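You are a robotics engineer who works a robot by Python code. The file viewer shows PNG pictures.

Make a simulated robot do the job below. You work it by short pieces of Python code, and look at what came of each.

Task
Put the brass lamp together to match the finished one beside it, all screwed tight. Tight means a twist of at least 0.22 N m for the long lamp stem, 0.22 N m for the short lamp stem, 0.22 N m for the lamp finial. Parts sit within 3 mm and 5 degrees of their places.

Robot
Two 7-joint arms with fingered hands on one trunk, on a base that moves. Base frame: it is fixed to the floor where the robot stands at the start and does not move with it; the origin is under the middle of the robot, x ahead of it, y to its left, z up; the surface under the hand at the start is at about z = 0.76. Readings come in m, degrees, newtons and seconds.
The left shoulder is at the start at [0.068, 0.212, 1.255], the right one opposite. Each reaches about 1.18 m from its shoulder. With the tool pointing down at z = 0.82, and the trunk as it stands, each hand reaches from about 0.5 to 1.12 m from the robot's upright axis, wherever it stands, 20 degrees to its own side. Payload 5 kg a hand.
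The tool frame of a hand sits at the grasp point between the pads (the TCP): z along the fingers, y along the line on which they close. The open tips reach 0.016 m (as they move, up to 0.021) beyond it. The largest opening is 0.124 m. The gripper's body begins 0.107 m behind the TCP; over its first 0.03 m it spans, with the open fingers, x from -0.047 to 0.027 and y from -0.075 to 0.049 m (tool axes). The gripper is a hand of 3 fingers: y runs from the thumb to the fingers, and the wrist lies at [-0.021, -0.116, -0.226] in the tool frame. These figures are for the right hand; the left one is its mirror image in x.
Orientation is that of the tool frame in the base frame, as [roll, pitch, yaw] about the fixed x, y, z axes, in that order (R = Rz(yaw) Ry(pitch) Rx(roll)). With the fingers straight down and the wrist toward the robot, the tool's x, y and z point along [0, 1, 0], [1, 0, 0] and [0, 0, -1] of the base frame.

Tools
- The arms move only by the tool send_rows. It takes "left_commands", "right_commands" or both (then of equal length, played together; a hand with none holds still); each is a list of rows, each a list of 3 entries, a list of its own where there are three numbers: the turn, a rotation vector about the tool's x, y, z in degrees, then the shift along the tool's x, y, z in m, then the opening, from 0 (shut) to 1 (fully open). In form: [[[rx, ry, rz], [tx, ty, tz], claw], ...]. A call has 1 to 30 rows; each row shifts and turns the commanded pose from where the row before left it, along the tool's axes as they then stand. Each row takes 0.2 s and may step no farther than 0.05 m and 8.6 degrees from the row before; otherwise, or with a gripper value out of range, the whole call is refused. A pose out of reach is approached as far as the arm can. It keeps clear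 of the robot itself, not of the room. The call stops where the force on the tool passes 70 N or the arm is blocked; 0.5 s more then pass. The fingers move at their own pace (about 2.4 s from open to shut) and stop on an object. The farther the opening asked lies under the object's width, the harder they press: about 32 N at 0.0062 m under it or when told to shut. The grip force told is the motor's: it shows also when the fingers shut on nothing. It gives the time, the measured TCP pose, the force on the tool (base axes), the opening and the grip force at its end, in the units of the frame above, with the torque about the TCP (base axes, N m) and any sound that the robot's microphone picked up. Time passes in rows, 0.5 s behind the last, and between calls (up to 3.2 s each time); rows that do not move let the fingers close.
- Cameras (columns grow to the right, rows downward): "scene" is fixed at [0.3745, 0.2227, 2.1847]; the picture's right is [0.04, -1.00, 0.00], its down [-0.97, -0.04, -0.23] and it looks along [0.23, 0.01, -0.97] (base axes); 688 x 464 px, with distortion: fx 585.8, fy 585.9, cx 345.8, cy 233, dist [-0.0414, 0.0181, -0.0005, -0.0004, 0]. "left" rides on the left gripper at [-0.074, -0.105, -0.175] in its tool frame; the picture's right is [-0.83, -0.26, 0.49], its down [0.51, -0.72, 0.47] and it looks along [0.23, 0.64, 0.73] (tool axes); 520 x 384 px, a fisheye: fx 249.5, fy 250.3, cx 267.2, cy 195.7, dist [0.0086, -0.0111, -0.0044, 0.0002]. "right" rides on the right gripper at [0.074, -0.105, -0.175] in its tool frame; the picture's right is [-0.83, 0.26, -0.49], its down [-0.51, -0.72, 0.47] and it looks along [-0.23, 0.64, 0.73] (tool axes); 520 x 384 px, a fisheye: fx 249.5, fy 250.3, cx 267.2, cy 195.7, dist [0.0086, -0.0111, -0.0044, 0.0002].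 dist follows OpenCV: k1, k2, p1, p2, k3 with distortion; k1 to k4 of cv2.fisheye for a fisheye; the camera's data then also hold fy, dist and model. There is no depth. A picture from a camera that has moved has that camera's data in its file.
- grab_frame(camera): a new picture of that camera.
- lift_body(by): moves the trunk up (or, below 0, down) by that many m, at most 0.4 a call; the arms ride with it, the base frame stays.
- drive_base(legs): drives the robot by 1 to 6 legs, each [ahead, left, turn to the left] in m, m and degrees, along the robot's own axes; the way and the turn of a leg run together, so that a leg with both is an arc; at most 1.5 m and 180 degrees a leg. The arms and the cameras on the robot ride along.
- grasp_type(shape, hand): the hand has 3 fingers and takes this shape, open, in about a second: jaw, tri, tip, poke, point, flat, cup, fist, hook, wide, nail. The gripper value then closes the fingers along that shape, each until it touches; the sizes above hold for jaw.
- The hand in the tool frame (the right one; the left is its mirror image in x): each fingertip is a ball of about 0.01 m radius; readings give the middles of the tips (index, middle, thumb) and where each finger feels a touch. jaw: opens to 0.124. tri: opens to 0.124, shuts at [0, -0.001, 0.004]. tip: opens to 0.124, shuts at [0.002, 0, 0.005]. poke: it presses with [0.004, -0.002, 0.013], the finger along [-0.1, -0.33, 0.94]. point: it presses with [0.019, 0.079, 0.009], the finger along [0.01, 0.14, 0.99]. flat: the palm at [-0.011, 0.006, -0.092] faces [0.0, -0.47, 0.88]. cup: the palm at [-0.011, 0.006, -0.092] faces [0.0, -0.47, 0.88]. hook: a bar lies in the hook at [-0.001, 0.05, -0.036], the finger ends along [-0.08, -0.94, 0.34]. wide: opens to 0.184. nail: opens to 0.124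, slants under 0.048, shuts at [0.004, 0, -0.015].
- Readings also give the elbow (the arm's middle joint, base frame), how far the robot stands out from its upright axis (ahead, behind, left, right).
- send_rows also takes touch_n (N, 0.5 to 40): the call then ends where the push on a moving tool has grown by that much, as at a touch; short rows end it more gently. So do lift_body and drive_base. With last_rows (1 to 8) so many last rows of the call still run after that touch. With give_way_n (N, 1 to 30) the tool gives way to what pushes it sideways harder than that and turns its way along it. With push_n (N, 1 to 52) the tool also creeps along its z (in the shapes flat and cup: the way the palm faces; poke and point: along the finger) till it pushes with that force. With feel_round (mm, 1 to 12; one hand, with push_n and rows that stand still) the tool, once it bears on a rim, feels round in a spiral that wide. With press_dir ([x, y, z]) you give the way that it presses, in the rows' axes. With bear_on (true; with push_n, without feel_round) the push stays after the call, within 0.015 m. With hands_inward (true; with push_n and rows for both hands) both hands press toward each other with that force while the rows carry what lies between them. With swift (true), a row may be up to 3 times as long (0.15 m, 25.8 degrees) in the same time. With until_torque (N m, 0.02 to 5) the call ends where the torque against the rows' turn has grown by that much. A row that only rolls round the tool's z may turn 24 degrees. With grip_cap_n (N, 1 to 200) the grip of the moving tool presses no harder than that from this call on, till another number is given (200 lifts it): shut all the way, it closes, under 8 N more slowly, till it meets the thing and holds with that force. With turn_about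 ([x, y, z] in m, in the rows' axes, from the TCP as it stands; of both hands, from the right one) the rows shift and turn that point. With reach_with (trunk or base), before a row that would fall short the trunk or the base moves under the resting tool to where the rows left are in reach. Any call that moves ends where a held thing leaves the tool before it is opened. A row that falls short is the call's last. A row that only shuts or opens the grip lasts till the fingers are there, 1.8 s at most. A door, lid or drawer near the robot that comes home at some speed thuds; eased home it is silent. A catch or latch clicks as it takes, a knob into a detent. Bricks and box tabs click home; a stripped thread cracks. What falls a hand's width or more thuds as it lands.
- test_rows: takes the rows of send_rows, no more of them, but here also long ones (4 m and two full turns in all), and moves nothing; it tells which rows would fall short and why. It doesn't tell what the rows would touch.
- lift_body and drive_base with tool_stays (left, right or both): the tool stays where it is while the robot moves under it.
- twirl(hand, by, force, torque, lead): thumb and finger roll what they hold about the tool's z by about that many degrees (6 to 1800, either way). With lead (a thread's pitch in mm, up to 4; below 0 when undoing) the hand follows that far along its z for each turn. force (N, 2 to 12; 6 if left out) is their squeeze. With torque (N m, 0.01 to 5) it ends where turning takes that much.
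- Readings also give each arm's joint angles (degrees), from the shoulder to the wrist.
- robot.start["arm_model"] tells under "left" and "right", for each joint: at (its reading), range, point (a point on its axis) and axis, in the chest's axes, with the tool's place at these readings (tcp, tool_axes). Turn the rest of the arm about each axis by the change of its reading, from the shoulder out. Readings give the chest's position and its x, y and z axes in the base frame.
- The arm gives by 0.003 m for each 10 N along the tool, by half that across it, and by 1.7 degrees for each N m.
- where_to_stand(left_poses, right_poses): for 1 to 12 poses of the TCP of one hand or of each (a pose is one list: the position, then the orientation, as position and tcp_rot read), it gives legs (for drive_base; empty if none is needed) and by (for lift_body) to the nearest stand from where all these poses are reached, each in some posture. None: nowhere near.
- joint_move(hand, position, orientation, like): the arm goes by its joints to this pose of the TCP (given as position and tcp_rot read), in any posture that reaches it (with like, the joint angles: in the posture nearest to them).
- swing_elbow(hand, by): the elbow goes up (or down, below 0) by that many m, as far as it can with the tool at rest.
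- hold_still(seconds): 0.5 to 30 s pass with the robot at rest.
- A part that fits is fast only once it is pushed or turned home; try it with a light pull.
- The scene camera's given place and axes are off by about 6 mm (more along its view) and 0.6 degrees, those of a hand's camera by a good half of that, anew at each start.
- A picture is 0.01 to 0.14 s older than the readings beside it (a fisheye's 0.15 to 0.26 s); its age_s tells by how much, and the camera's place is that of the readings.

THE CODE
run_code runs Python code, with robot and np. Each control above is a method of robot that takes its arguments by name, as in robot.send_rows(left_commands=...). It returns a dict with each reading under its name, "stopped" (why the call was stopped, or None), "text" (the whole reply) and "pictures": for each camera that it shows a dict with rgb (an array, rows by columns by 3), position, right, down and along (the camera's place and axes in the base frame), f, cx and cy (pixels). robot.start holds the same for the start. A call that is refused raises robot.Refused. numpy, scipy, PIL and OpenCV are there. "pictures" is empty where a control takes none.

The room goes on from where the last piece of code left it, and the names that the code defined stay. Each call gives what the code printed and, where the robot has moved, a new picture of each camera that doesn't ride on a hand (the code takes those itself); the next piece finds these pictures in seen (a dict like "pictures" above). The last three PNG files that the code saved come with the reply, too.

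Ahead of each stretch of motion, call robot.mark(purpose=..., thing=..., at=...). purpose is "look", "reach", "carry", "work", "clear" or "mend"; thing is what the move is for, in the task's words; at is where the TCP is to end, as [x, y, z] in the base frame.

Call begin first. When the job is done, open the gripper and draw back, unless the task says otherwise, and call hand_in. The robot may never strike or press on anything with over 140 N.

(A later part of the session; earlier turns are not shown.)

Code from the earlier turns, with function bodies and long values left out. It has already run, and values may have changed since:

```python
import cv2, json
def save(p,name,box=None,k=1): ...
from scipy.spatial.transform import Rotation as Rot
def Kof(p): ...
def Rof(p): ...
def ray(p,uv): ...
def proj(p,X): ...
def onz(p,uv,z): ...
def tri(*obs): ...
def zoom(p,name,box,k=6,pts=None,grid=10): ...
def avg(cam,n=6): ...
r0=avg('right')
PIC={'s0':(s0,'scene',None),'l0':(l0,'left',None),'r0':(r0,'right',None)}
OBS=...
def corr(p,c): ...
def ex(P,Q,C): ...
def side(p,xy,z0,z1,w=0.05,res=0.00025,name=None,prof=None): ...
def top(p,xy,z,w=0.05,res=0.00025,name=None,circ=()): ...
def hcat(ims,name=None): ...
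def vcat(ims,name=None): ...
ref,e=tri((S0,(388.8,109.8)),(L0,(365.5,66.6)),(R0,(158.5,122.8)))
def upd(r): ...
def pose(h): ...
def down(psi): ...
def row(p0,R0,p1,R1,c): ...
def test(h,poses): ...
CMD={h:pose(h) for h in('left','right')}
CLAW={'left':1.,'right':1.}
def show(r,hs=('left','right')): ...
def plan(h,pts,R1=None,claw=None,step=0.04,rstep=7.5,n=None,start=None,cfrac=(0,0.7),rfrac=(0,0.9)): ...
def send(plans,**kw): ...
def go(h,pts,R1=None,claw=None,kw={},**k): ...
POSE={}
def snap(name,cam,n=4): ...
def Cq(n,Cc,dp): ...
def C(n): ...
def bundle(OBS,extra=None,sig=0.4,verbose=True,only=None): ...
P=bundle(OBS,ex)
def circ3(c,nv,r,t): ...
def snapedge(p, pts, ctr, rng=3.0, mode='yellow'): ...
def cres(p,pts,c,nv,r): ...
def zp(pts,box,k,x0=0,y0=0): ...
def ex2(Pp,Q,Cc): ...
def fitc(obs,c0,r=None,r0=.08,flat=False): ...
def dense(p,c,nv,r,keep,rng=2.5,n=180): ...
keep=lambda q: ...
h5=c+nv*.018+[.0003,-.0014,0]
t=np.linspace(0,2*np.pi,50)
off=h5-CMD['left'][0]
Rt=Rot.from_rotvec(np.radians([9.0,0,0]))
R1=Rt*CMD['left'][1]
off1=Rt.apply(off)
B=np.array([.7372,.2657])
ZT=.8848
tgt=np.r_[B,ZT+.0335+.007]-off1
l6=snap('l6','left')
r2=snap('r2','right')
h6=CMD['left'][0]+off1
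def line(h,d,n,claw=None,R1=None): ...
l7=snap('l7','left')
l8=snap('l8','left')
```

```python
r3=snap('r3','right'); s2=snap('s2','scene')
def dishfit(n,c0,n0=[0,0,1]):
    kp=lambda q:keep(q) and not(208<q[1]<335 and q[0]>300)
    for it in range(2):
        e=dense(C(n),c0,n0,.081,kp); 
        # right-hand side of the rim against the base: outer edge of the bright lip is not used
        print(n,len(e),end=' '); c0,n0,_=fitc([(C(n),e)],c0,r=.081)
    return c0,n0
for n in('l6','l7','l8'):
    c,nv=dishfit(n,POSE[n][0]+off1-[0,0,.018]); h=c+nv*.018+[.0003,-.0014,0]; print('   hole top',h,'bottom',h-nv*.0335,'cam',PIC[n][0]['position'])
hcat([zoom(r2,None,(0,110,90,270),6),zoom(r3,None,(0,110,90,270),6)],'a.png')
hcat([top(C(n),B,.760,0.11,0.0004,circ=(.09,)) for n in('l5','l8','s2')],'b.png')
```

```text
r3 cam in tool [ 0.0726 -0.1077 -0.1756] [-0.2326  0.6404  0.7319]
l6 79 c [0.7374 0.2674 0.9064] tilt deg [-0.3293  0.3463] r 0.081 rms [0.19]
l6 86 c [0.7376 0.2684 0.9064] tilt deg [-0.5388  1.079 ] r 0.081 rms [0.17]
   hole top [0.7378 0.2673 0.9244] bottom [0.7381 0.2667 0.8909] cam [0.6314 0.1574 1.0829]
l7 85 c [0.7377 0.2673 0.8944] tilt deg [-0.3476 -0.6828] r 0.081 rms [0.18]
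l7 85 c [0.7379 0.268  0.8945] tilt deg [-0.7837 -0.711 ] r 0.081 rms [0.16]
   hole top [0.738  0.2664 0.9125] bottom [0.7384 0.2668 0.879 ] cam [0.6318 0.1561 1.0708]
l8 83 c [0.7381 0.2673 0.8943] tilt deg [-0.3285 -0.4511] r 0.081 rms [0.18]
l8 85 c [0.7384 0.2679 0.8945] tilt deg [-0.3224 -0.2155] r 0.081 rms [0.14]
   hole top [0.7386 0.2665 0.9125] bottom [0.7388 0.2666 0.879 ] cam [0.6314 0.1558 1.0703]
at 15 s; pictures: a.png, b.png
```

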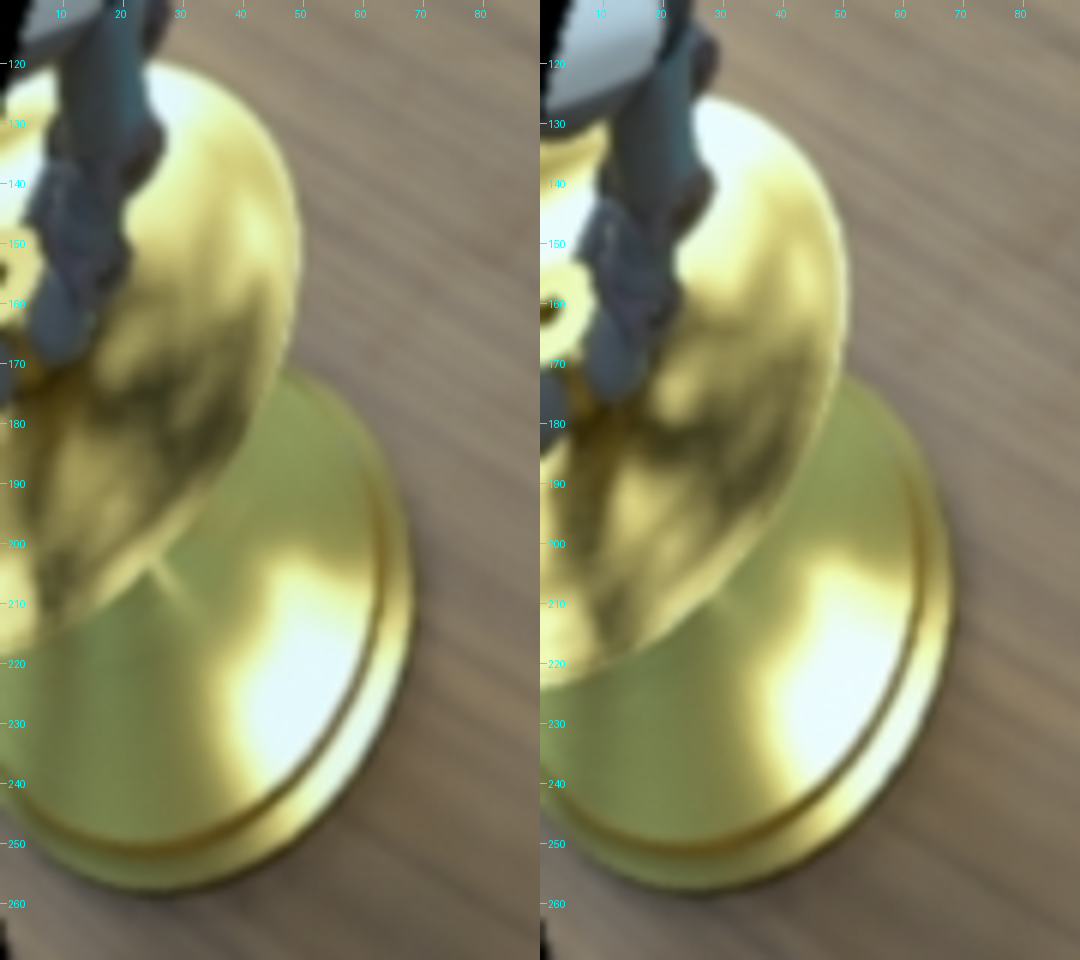

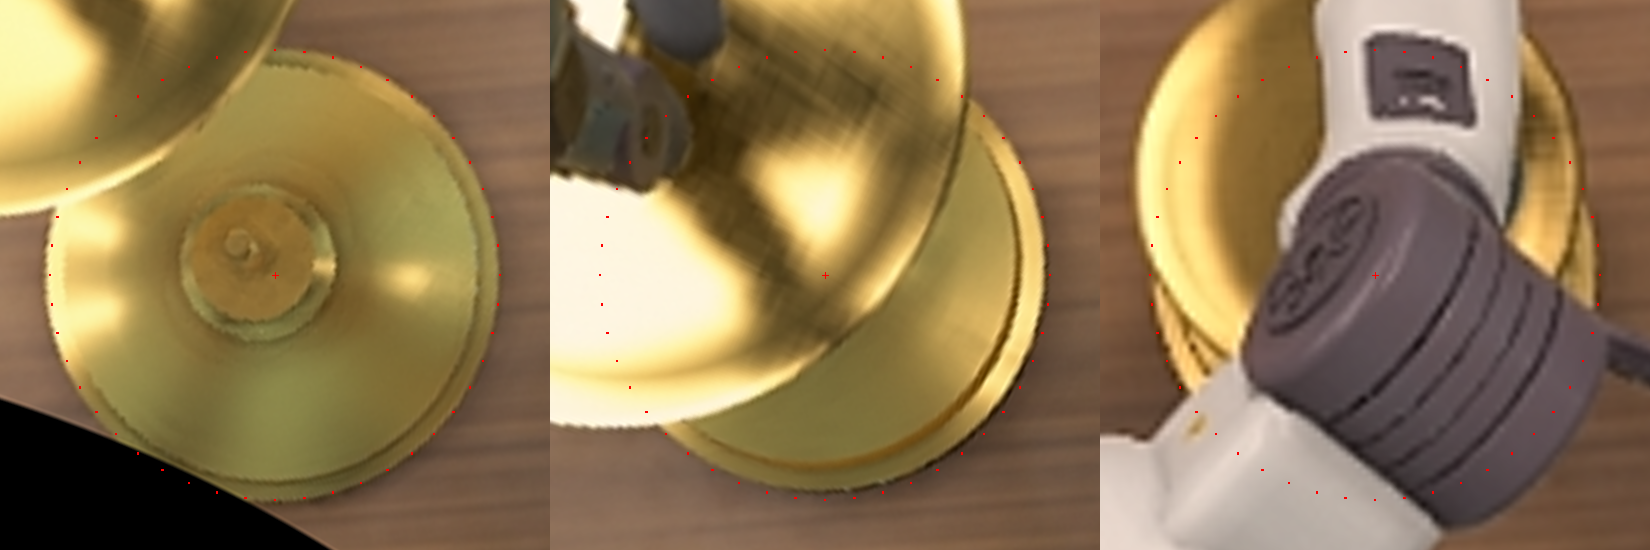

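```python
def at(n,img): 
    q=C(n); q['rgb']=img['rgb']; return q
print(cv2.phaseCorrelate(r0['rgb'][200:380,100:220].mean(2),r3['rgb'][200:380,100:220].mean(2)))
ax=np.array([np.r_[B,z] for z in np.arange(.84,.931,.01)])
hcat([zoom(r0,None,(0,145,40,200),14,pts=proj(C('r0'),ax)),zoom(r3,None,(0,145,40,200),14,pts=proj(C('r0'),ax))],'a.png')
hcat([top(at('r0',r3),B,.8945,0.11,0.0003,circ=(.081,)),top(at('s0',s2),B,.8945,0.11,0.0003,circ=(.081,))],'b.png')
def densefit(p,c0,kp,r=.081,flat=True):
    for it in range(2):
        e=dense(p,c0,[0,0,1],r,kp,rng=2); print(len(e),end=' '); c0,n0,_=fitc([(p,e)],c0,r=r,flat=flat)
    return e
es=dense(at('s0',s2),np.r_[B,.8945],[0,0,1],.081,lambda q:(q[0]<324 and q[1]<212) or (q[0]>360 and q[1]<205),rng=2)
er=dense(at('r0',r3),np.r_[B,.8945],[0,0,1],.081,lambda q:(q[0]>29 and q[1]<168) ,rng=2)
el=dense(C('l8'),np.r_[B,.8945]+[.001,.002,0],[0,0,1],.081,lambda q:keep(q) and not(208<q[1]<335 and q[0]>300))
print(len(es),len(er),len(el))
fitc([(at('s0',s2),es),(at('r0',r3),er),(C('l8'),el)],np.r_[B,.8945])
fitc([(at('s0',s2),es),(at('r0',r3),er),(C('l8'),el)],np.r_[B,.8945],flat=True)
```

```text
((0.03495522451558486, 0.08357276043943784), 0.9581576900778066)
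53 36 86
c [0.7381 0.2675 0.8949] tilt deg [-0.458  -0.4709] r 0.0807169293778309 rms [0.57, 0.51, 0.17]
c [0.7382 0.2675 0.8951] tilt deg [0. 0.] r 0.08076267763413285 rms [0.58, 0.53, 0.18]
at 15 s; pictures: a.png, b.png
```

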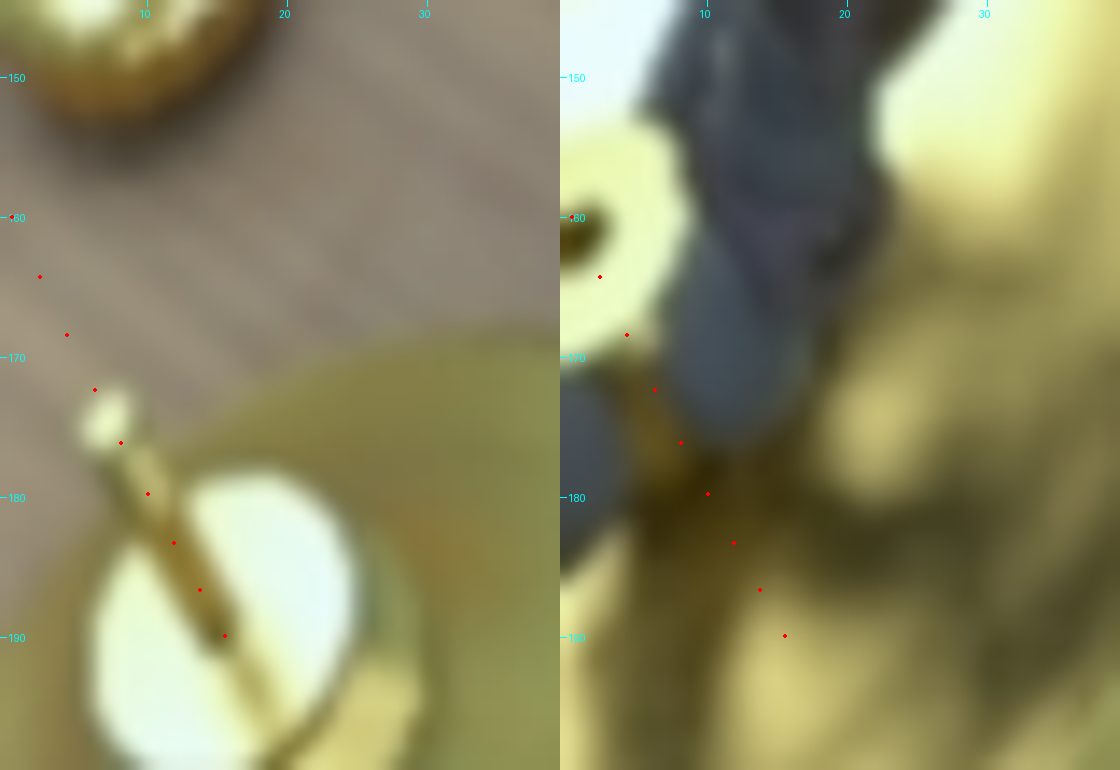

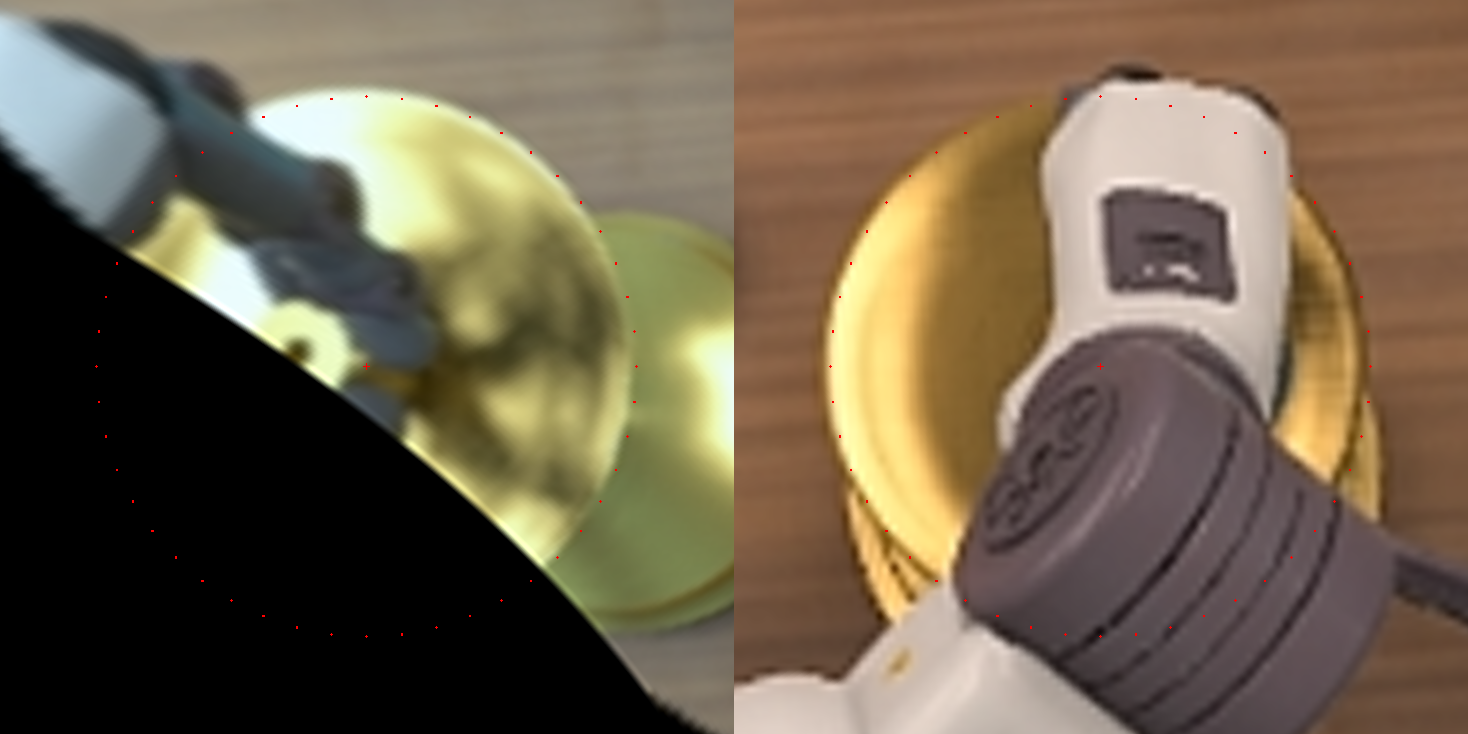

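```python
def seq(h,steps,claw=None):
    # steps: list of (base-frame shift, n rows)
    rows=[]; keepc=CMD[h]
    for d,n in steps:
        a,e,c=line(h,d,n,claw); rows+=a; CMD[h]=e
    CMD[h]=keepc; return rows,e,c
r=send({'left':seq('left',[([-.001,-.0017,.0005],2),([0,0,-.046],20)])},touch_n=6)
l9=snap('l9','left'); zoom(l9,'a.png',(200,160,420,360),4)
```

```text
t 19.8 stopped: stopped in row 22 (left hand): the force on the tool changed by as much as was asked; the commanded pose now lies on the row's line, as far along as the tool got
  left {'position': [0.7356, 0.2549, 0.8659], 'tcp_rot': [-179.8, -9.2, 90.2], 'contact_force': [0.1, 0.9, -2.6], 'wrist_torque': [-0.02, 0.06, -0.01], 'finger_gap': 0.0158, 'gripper_force': 25.2, 'shape': 'jaw', 'fingertips': [[-0.008, 0.0083, 0.0025], [0.0172, 0.0225, 0.0047], [0.0009, -0.0161, 0.0023]], 'joint angles': [60.8, 42.9, -38.4, 111.7, 25.6, -86.5, 38.2], 'elbow': [0.3009, 0.5216, 0.9715]}
  + left_touch : [[-0.0011, 0.0042, 0.0032], [0.015, 0.0158, 0.0053], [0.0041, -0.0092, 0.0033]]
  + left joints allow a turn about the tool's z of : [220.0, -50.0]
  + stopped in row 22 (left hand) : the force on the tool changed by as much as was asked; the commanded pose now lies on the row's line, as far along as the tool got
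  err mm left [-0.3 -0.3  4.1] [ 0.1     0.0004 -0.1   ]
l9 cam in tool [-0.0736 -0.1046 -0.1764] [0.23   0.6425 0.731 ]
at 20 s; pictures: scene, a.png
```

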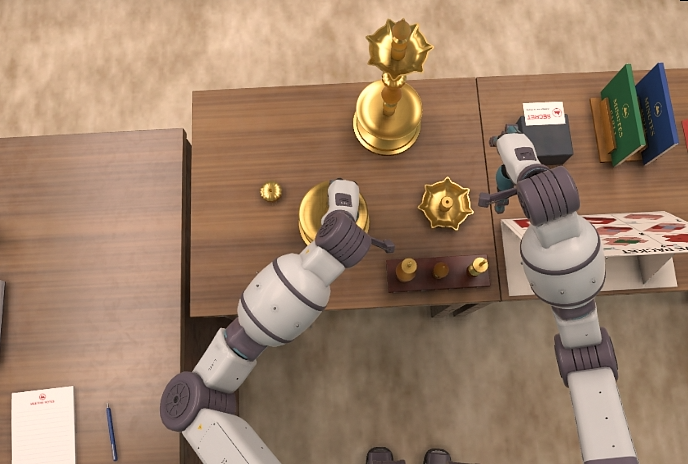

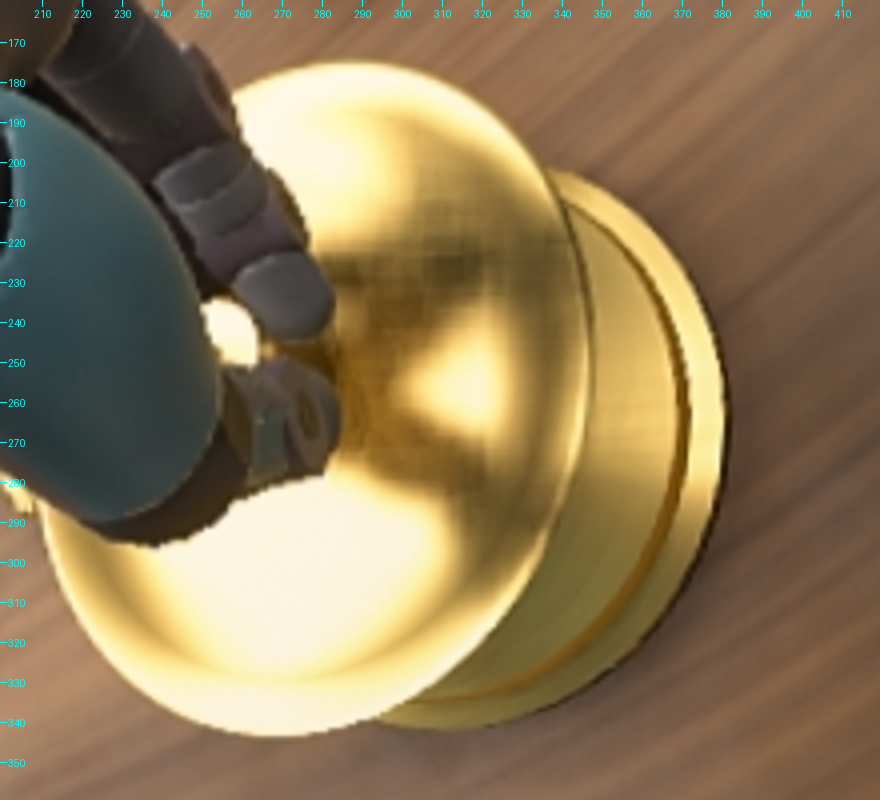

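```python
robot.mark(purpose='clear',thing='lamp dish',at=[.78,.52,.86])
r=send({'left':([[[0,0,0],[0,0,0],0.46]],CMD['left'],0.46)},grip_cap_n=200)
p0=CMD['left'][0]
r=go('left',[p0+[0,0,.045],[.745,.34,.945],[.77,.47,.91],[.775,.515,.86]],down(-45),0.65,step=0.04,rfrac=(.15,.95),cfrac=(.3,.9))
l10=snap('l10','left'); s3=snap('s3','scene'); r4=snap('r4','right'); save(l10,'a.png',k=2); zoom(s3,'b.png',(290,170,380,265),8)
```

```text
t 21.5 stopped: None
  left {'position': [0.7356, 0.255, 0.8658], 'tcp_rot': [-179.8, -9.2, 90.3], 'contact_force': [-0.5, 0.7, 0.0], 'wrist_torque': [-0.03, -0.01, 0.0], 'finger_gap': 0.0558, 'gripper_force': 0.1, 'shape': 'jaw', 'fingertips': [[-0.0078, 0.0386, 0.0045], [0.0157, 0.0395, 0.0048], [0.0016, -0.0383, 0.0039]], 'joint angles': [60.8, 42.9, -38.4, 111.7, 25.5, -86.5, 38.2], 'elbow': [0.3009, 0.5216, 0.9715]}
  + left_mean force : [0.19, -0.09, 0.08]
  + right_mean force : [-0.11, 0.03, -0.33]
  + left joints allow a turn about the tool's z of : [220.0, -50.0]
  err mm left [ 0.   0.1 -0.1] [ 0.  -0.   0.1]
t 24.2 stopped: None
  left {'position': [0.7769, 0.5171, 0.8583], 'tcp_rot': [179.5, 0.0, 44.7], 'contact_force': [0.1, -0.8, 0.1], 'wrist_torque': [0.02, 0.01, -0.01], 'finger_gap': 0.0828, 'gripper_force': 0.0, 'shape': 'jaw', 'fingertips': [[-0.008, 0.05, 0.0052], [0.0155, 0.0501, 0.0059], [0.0003, -0.0512, 0.0033]], 'joint angles': [62.6, 54.2, -24.6, 74.3, 84.8, -71.3, -47.0], 'elbow': [0.2686, 0.5938, 1.0398]}
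  + left joints allow a turn about the tool's z of : [120.0, -140.0]
  err mm left [ 1.9  2.1 -1.7] [-0.3545 -0.3526 -0.3   ]
l10 cam in tool [-0.0741 -0.1061 -0.1766] [0.2302 0.6419 0.7314]
r4 cam in tool [ 0.0732 -0.1074 -0.1748] [-0.2334  0.6411  0.7311]
at 24 s; pictures: scene, a.png, b.png
```

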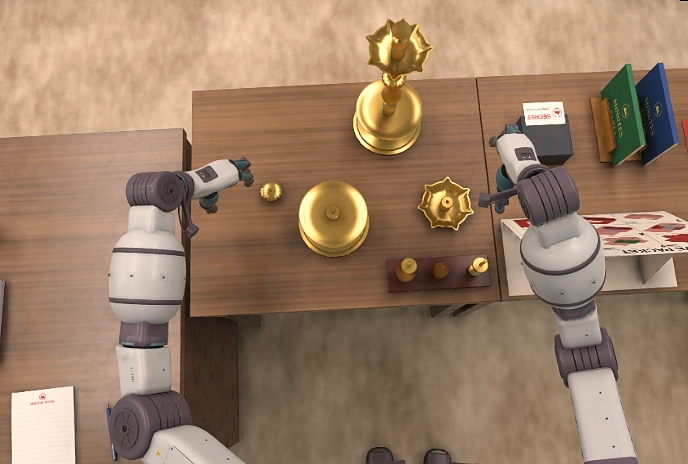

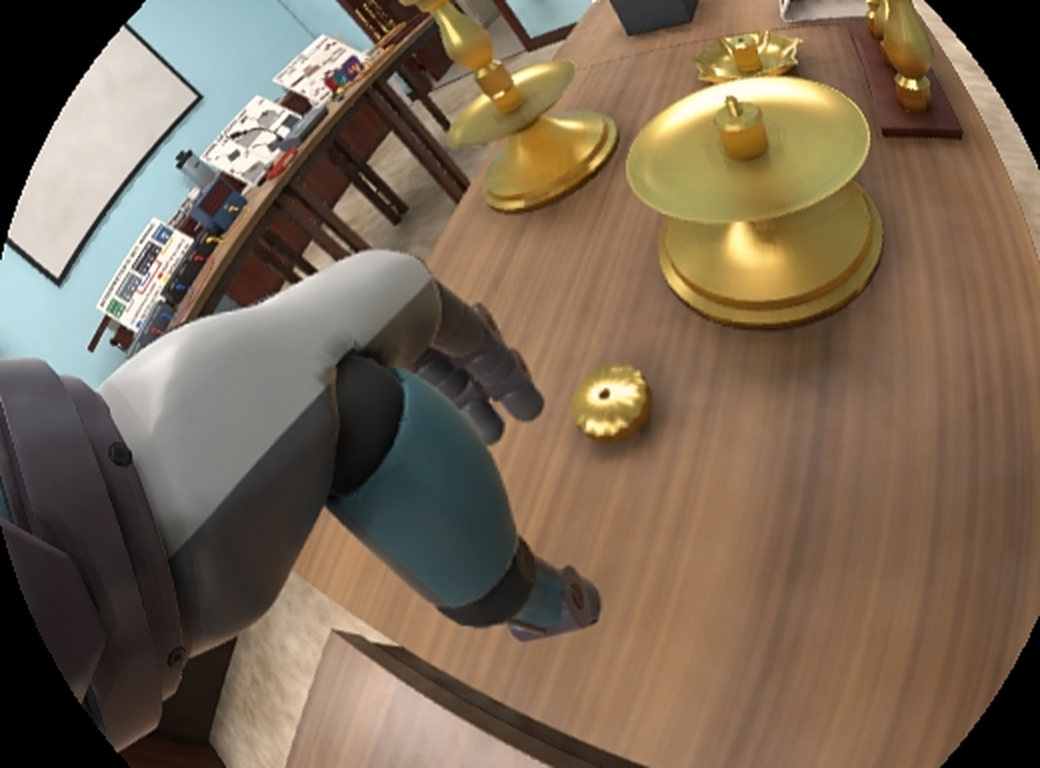

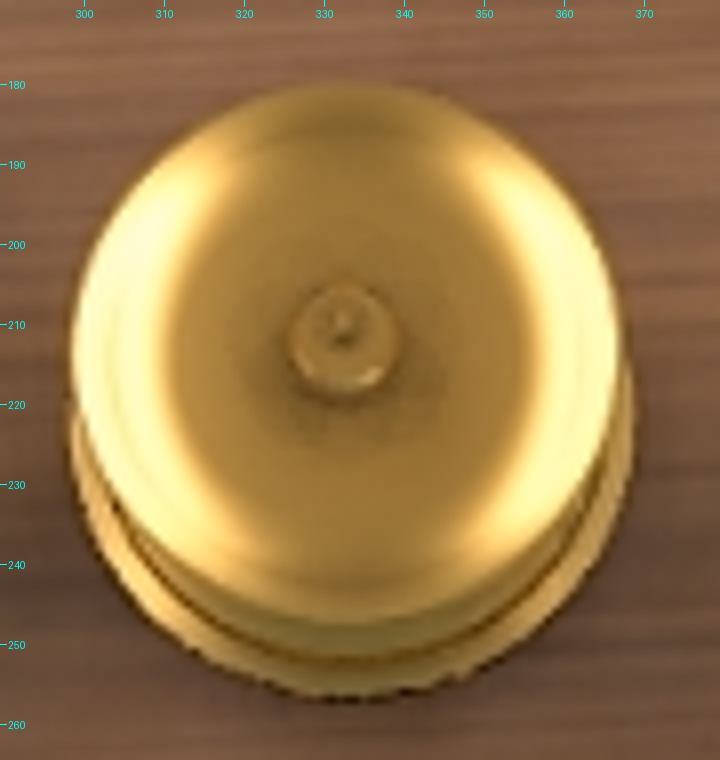

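```python
CMD['left']=pose('left')
hcat([zoom(l10,None,(340,5,410,90),10,pts=proj(C('l10'),[P['basetip'],P['bowl']])),zoom(l10,None,(415,0,495,80),10,pts=proj(C('l10'),[P['rack1'],P['rack2'],P['rack3'],np.r_[P['longfl'][:2],.7696]]))],'a.png')
hcat([zoom(l10,None,(275,170,335,235),10,pts=proj(C('l10'),[P['ring']])),side(C('l10'),B,.83,.90,.03,.0001)],'b.png')
```

```text
at 24 s; pictures: a.png, b.png
```

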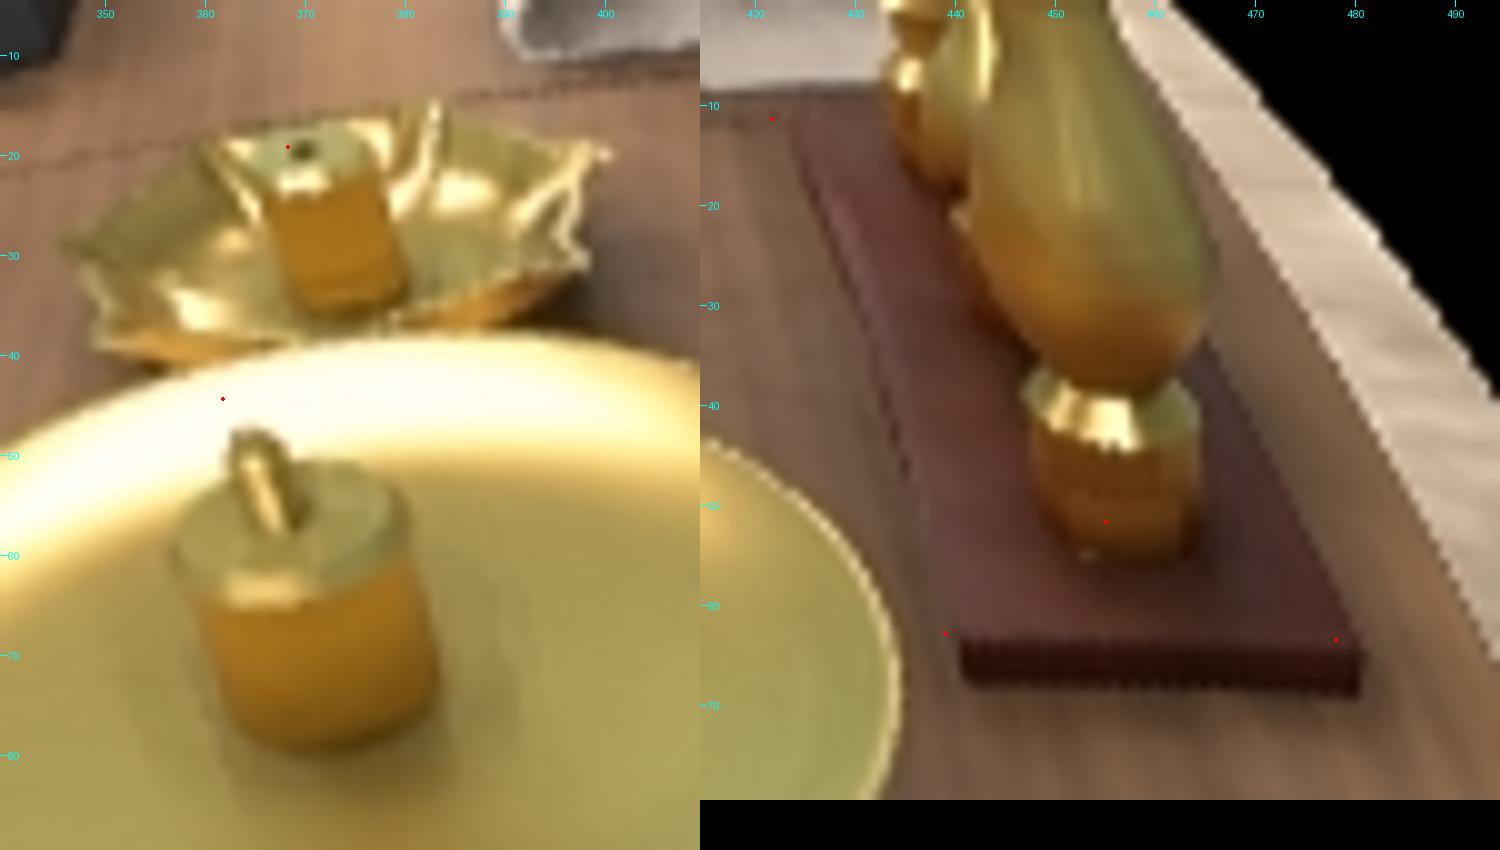

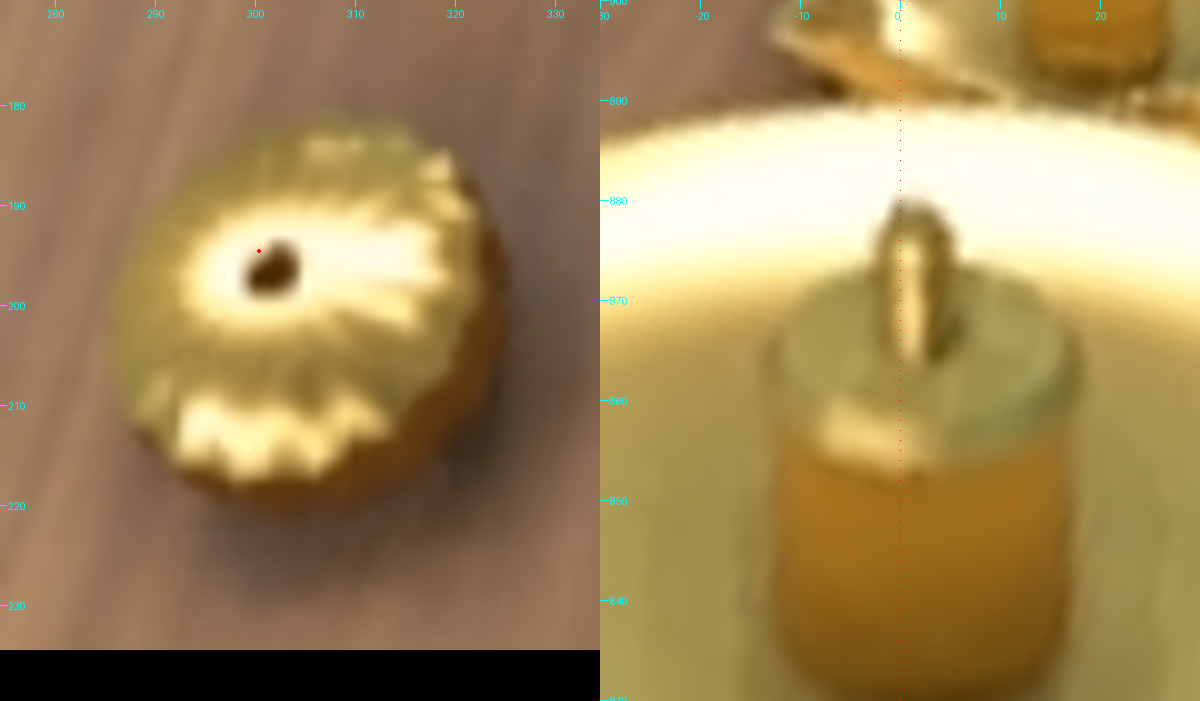

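```python
OBS['bowl']['l10']=(369.8,19.5); OBS['rack1']['l10']=(440.5,63.5); OBS['rack2']['l10']=(480.7,64.2); OBS['rack3']['l10']=(423.5,10.8); OBS['ring']['l10']=(301.7,196.5)
OBS['basetip']['l10']=(364.7,48.5); OBS['basetip'].pop('l0'); OBS['basetip'].pop('r0')
OBS['hub']={'l10':(367.9,56.7),'s0':(332.6,211.6)}; P['hub']=np.r_[B,.868]
def ex3(Pp,Q,Cc): return ex2(Pp,Q,Cc)+list((Pp['hub'][:2]-Pp['basetop'][:2])/.0005)
bundle(OBS,ex3)
hcat([zoom(r4,None,(0,150,60,220),10,pts=proj(C('r0'),[P['basetip'],P['hub']])),side(C('l10'),P['hub'],.83,.90,.03,.0001)],'b.png')
hcat([side(C('l10'),P['longfl'],.75,.88,.04,.0002),side(C('l0'),P['longfl'],.75,.95,.04,.0002),side(C('l5'),ref,.83,1.03,.04,.0002)],'a.png')
```

```text
scene [ 0.4286 -0.9631  1.6486] [-0.1941 -0.0333  0.7043]
left [-1.0951  0.304   0.9144] [0.0585 0.2146 0.5823]
right [-1.7526  0.0919 -2.2945] [ 0.0769  0.1763 -0.3198]
{'l0': [0.4, 0.2, -0.6], 'l1': [0.2, 0.3, -0.1], 'l10': [-0.4, -0.3, 0.3], 'l2': [-0.2, -0.0, -0.0], 'l3': [0.3, -0.1, 0.0], 'l5': [-0.4, -0.1, 0.3], 'r0': [-0.1, 0.0, -0.1]}
dish [0.9622 0.3948 0.7909] [1.  0.9 2.5] {'s0': [0.0, -0.1], 'l0': [-0.0, -0.3], 'r0': [0.1, -0.1], 'l1': [0.1, 0.2], 'l2': [-0.1, -0.0]}
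ring [0.8124 0.4296 0.7806] [1.1 1.  2.4] {'s0': [0.1, -0.1], 'l0': [-0.2, 0.3], 'r0': [-0.0, 0.1], 'l10': [-0.0, -0.1]}
basetop [0.7371 0.2677 0.8401] [1.1 1.1 2.3] {'s0': [0.1, 0.3], 'l0': [0.3, -0.1], 'r0': [-0.1, 0.2], 'l5': [-0.2, -0.5]}
basetip [0.7373 0.2676 0.879 ] [1.1 1.1 2.1] {'l5': [-0.0, 0.3], 'l10': [0.0, -0.0]}
bowl [ 0.7889 -0.0101  0.7996] [1.4 1.5 2.5] {'s0': [0.1, -0.1], 'l0': [0.1, -0.1], 'r0': [-0.1, 0.2], 'l5': [-0.2, -0.0], 'l10': [-0.1, -0.1]}
longfl [0.6077 0.0943 0.9028] [1.4 1.3 2.3] {'s0': [-0.4, -0.0], 'l0': [0.3, -0.1], 'r0': [0.1, -0.1]}
longtip [0.6082 0.0946 0.9362] [1.6 1.6 2.7] {'s0': [-0.1, -0.2], 'l0': [0.2, 0.1]}
fintip [0.615  0.0096 0.8594] [1.5 1.5 2.5] {'s0': [0.1, 0.1], 'l0': [0.2, -0.0], 'r0': [-0.0, -0.2]}
shortfl [ 0.6222 -0.075   0.8569] [1.7 2.  3.2] {'s0': [0.0, 0.1], 'l0': [-0.1, -0.0]}
shorttip [ 0.6222 -0.0732  0.9088] [1.7 2.  3. ] {'s0': [-0.1, -0.2], 'l0': [0.2, 0.1]}
rack1 [0.6437 0.1371 0.7692] [1.4 1.4 2.4] {'s0': [0.2, 0.2], 'l0': [-0.3, -0.5], 'r0': [-0.3, -0.0], 'l10': [0.1, -0.2]}
rack2 [0.5662 0.1301 0.7693] [1.5 1.6 2.4] {'s0': [0.1, -0.1], 'l0': [0.1, 0.9], 'l10': [-0.4, -0.0]}
rack3 [ 0.6648 -0.1118  0.7693] [1.7 1.8 2.4] {'s0': [0.1, 0.2], 'r0': [-0.0, 0.0], 'l10': [-0.3, 0.4]}
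tcorner [1.0902 0.6569 0.7563] [2.1 2.1 3.2] {'s0': [-0.1, -0.1], 'r0': [0.0, 0.3]}
seam [ 1.1489 -0.1009  0.7562] [2.6 2.  3.2] {'s0': [-0.2, 0.2], 'l0': [0.1, 0.2], 'r0': [0.4, -0.5], 'l5': [0.2, 0.0]}
held [0.9636 0.3951 0.791 ] [0.7 0.8 2.5] {'l3': [0.2, -0.0]}
hub [0.7368 0.2677 0.8664] [1.1 1.1 2.1] {'l10': [-0.1, 0.1], 's0': [0.0, -0.2]}
at 24 s; pictures: b.png, a.png
```

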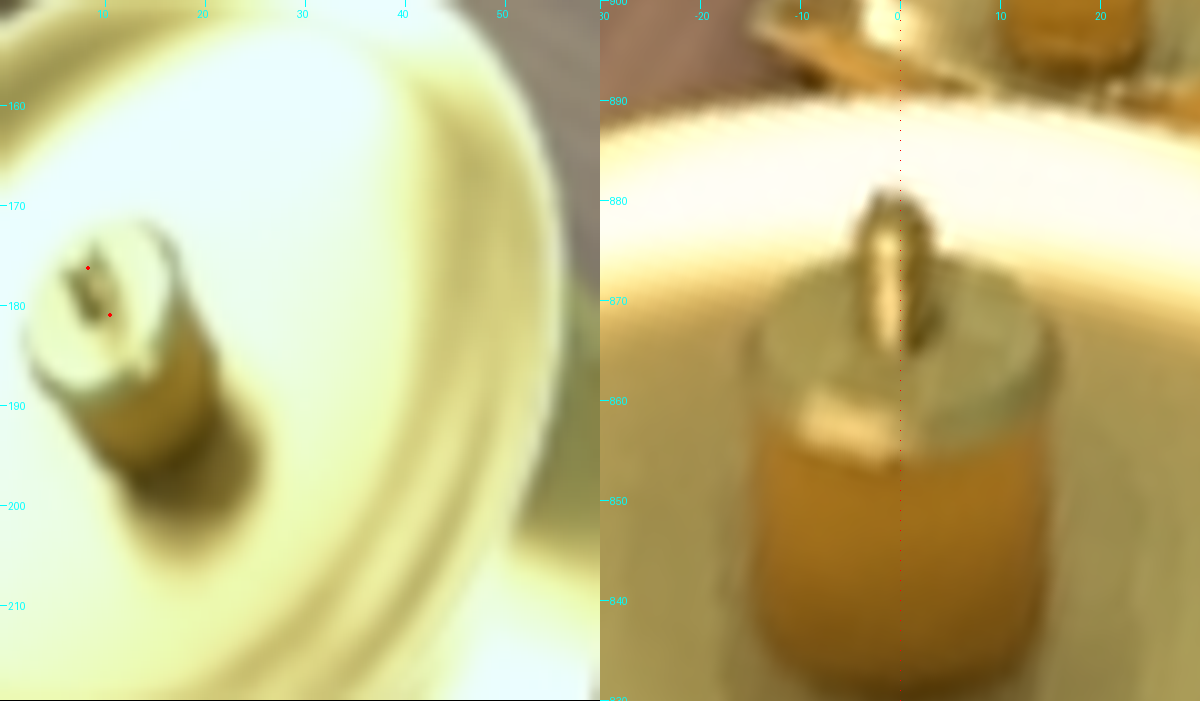

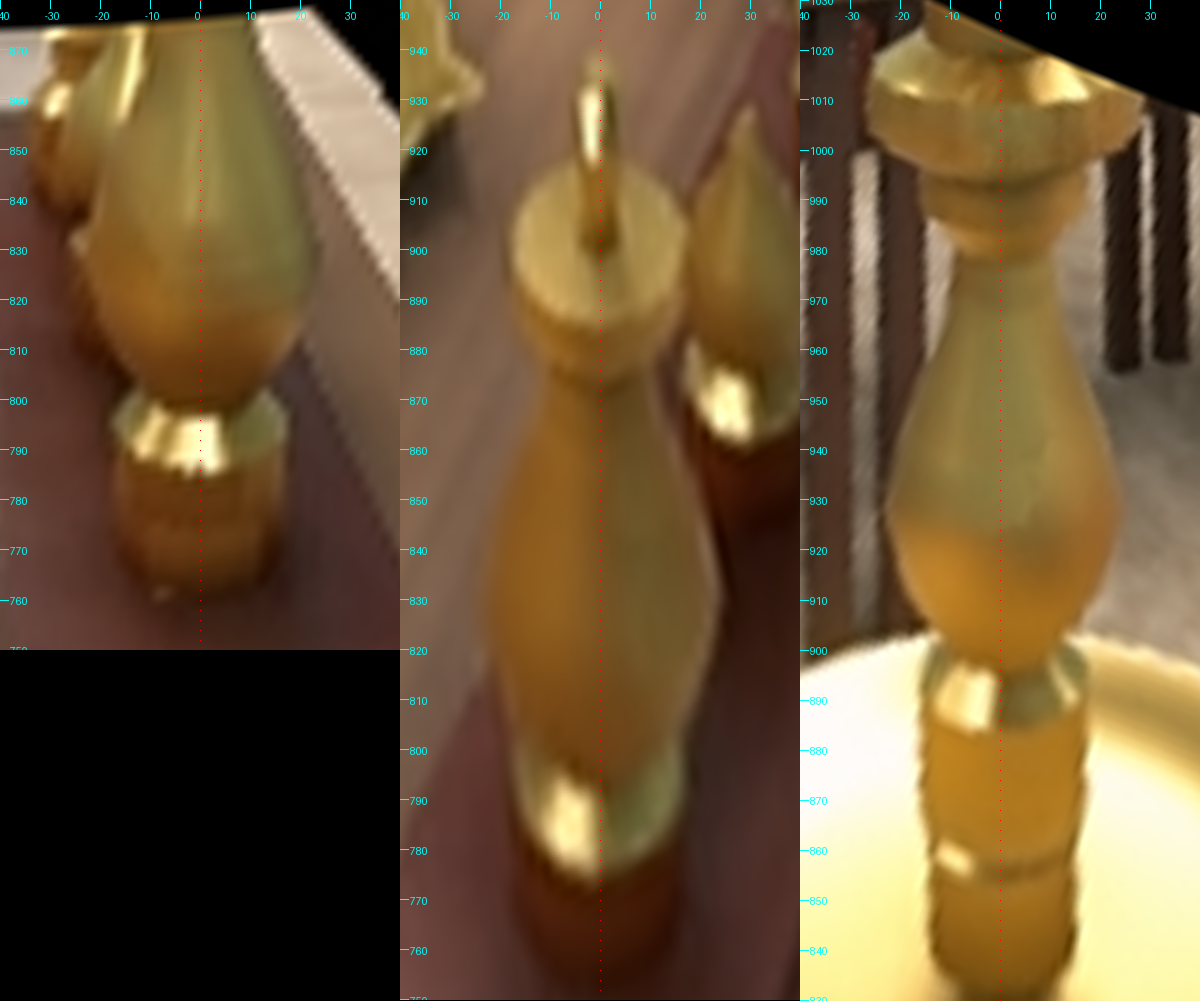

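```python
print(test('right',[([.608,.094,.95],down(60)),([.608,.094,.902],down(60)),([.608,.094,1.04],down(60)),([.737,.268,1.04],down(60)),([.737,.268,1.0],down(60)),([.737,.268,1.0],down(-40))])['text'])
robot.mark(purpose='reach',thing='long lamp stem',at=[.608,.093,.903])
r=upd(robot.grasp_type(shape='tip',hand='right')); show(r,['right'])
r=go('right',[[.66,.04,1.0],[.609,.092,.955]],down(60),0.5,step=0.04)
r5=snap('r5','right'); save(r5,'a.png',k=2)
```

```text
every row is in reach
right fingertips at the last pose, as now bent (base frame): [[0.796, 0.229, 0.996], [0.781, 0.209, 0.995], [0.68, 0.314, 0.998]]
t 25.1 stopped: None
  right {'position': [0.7874, -0.079, 1.0285], 'tcp_rot': [180.0, 0.0, 90.0], 'contact_force': [0.7, -0.3, -0.1], 'wrist_torque': [0.03, -0.02, -0.01], 'finger_gap': 0.1164, 'gripper_force': 0.0, 'shape': 'tip', 'fingertips': [[-0.0006, 0.0705, 0.0026], [-0.0133, -0.0027, -0.0506], [-0.0003, -0.0724, 0.0021]], 'joint angles': [69.2, 9.3, -22.1, 105.9, 11.6, -108.1, 25.0], 'elbow': [0.417, -0.2746, 0.9347]}
t 27.9 stopped: None
  right {'position': [0.6073, 0.0926, 0.9549], 'tcp_rot': [-179.9, 0.4, 149.8], 'contact_force': [0.3, 0.1, 0.2], 'wrist_torque': [0.02, -0.01, -0.01], 'finger_gap': 0.0609, 'gripper_force': 0.2, 'shape': 'tip', 'fingertips': [[0.0001, 0.0391, 0.0051], [-0.0129, -0.0041, -0.0567], [-0.0001, -0.0415, 0.0039]], 'joint angles': [63.3, 13.5, -37.9, 117.4, 44.5, -95.9, 0.2], 'elbow': [0.3779, -0.3021, 0.8962]}
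  + right joints allow a turn about the tool's z of : [60.0, -200.0]
  err mm right [-1.7  0.6 -0.1] [-0.2871 -0.2959 -0.2003]
r5 cam in tool [ 0.0738 -0.1053 -0.1753] [-0.2294  0.6414  0.732 ]
at 28 s; pictures: scene, a.png
```

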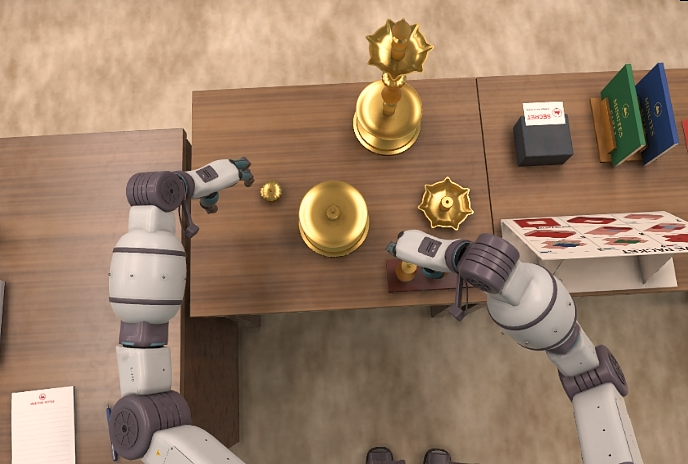

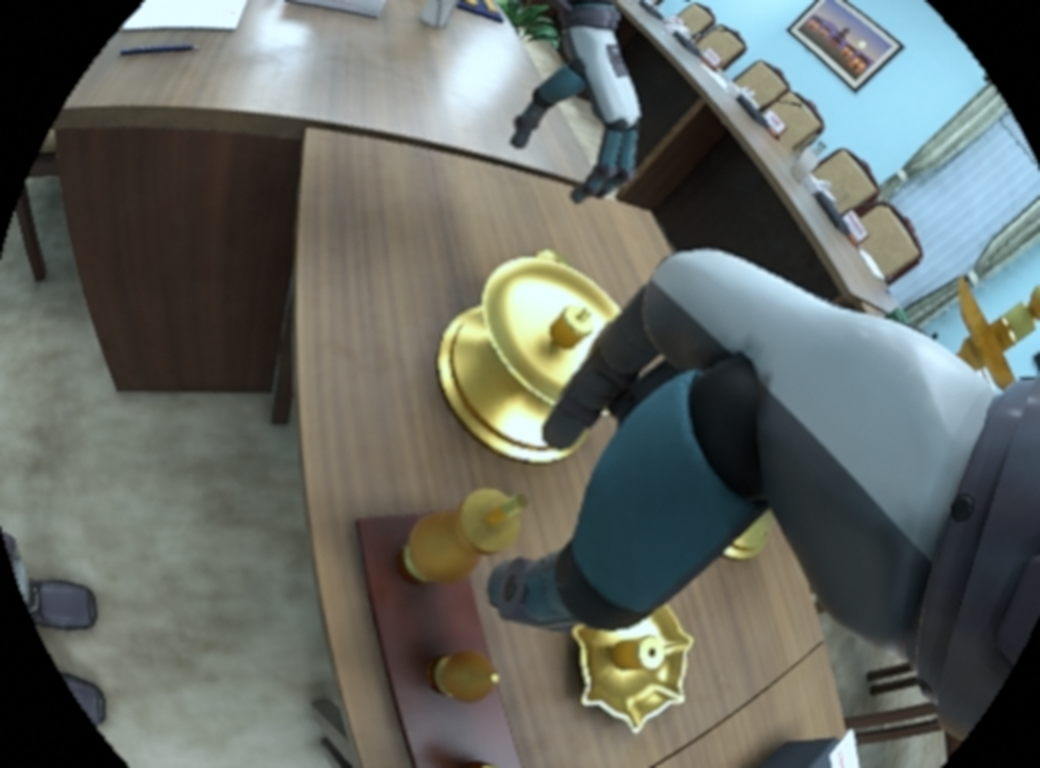

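```python
q=C('r5')
hcat([zoom(r5,None,(170,235,275,300),8,pts=proj(q,[P['longfl'],P['longtip'],P['rack1'],P['rack2']])),zoom(r5,None,(265,135,315,185),10,pts=proj(q,[P['hub'],P['basetip']]))],'a.png')
zoom(r5,'b.png',(205,295,355,384),8,pts=proj(q,[P['fintip'],P['bowl'],P['shortfl']]))
```

```text
at 28 s; pictures: a.png, b.png
```

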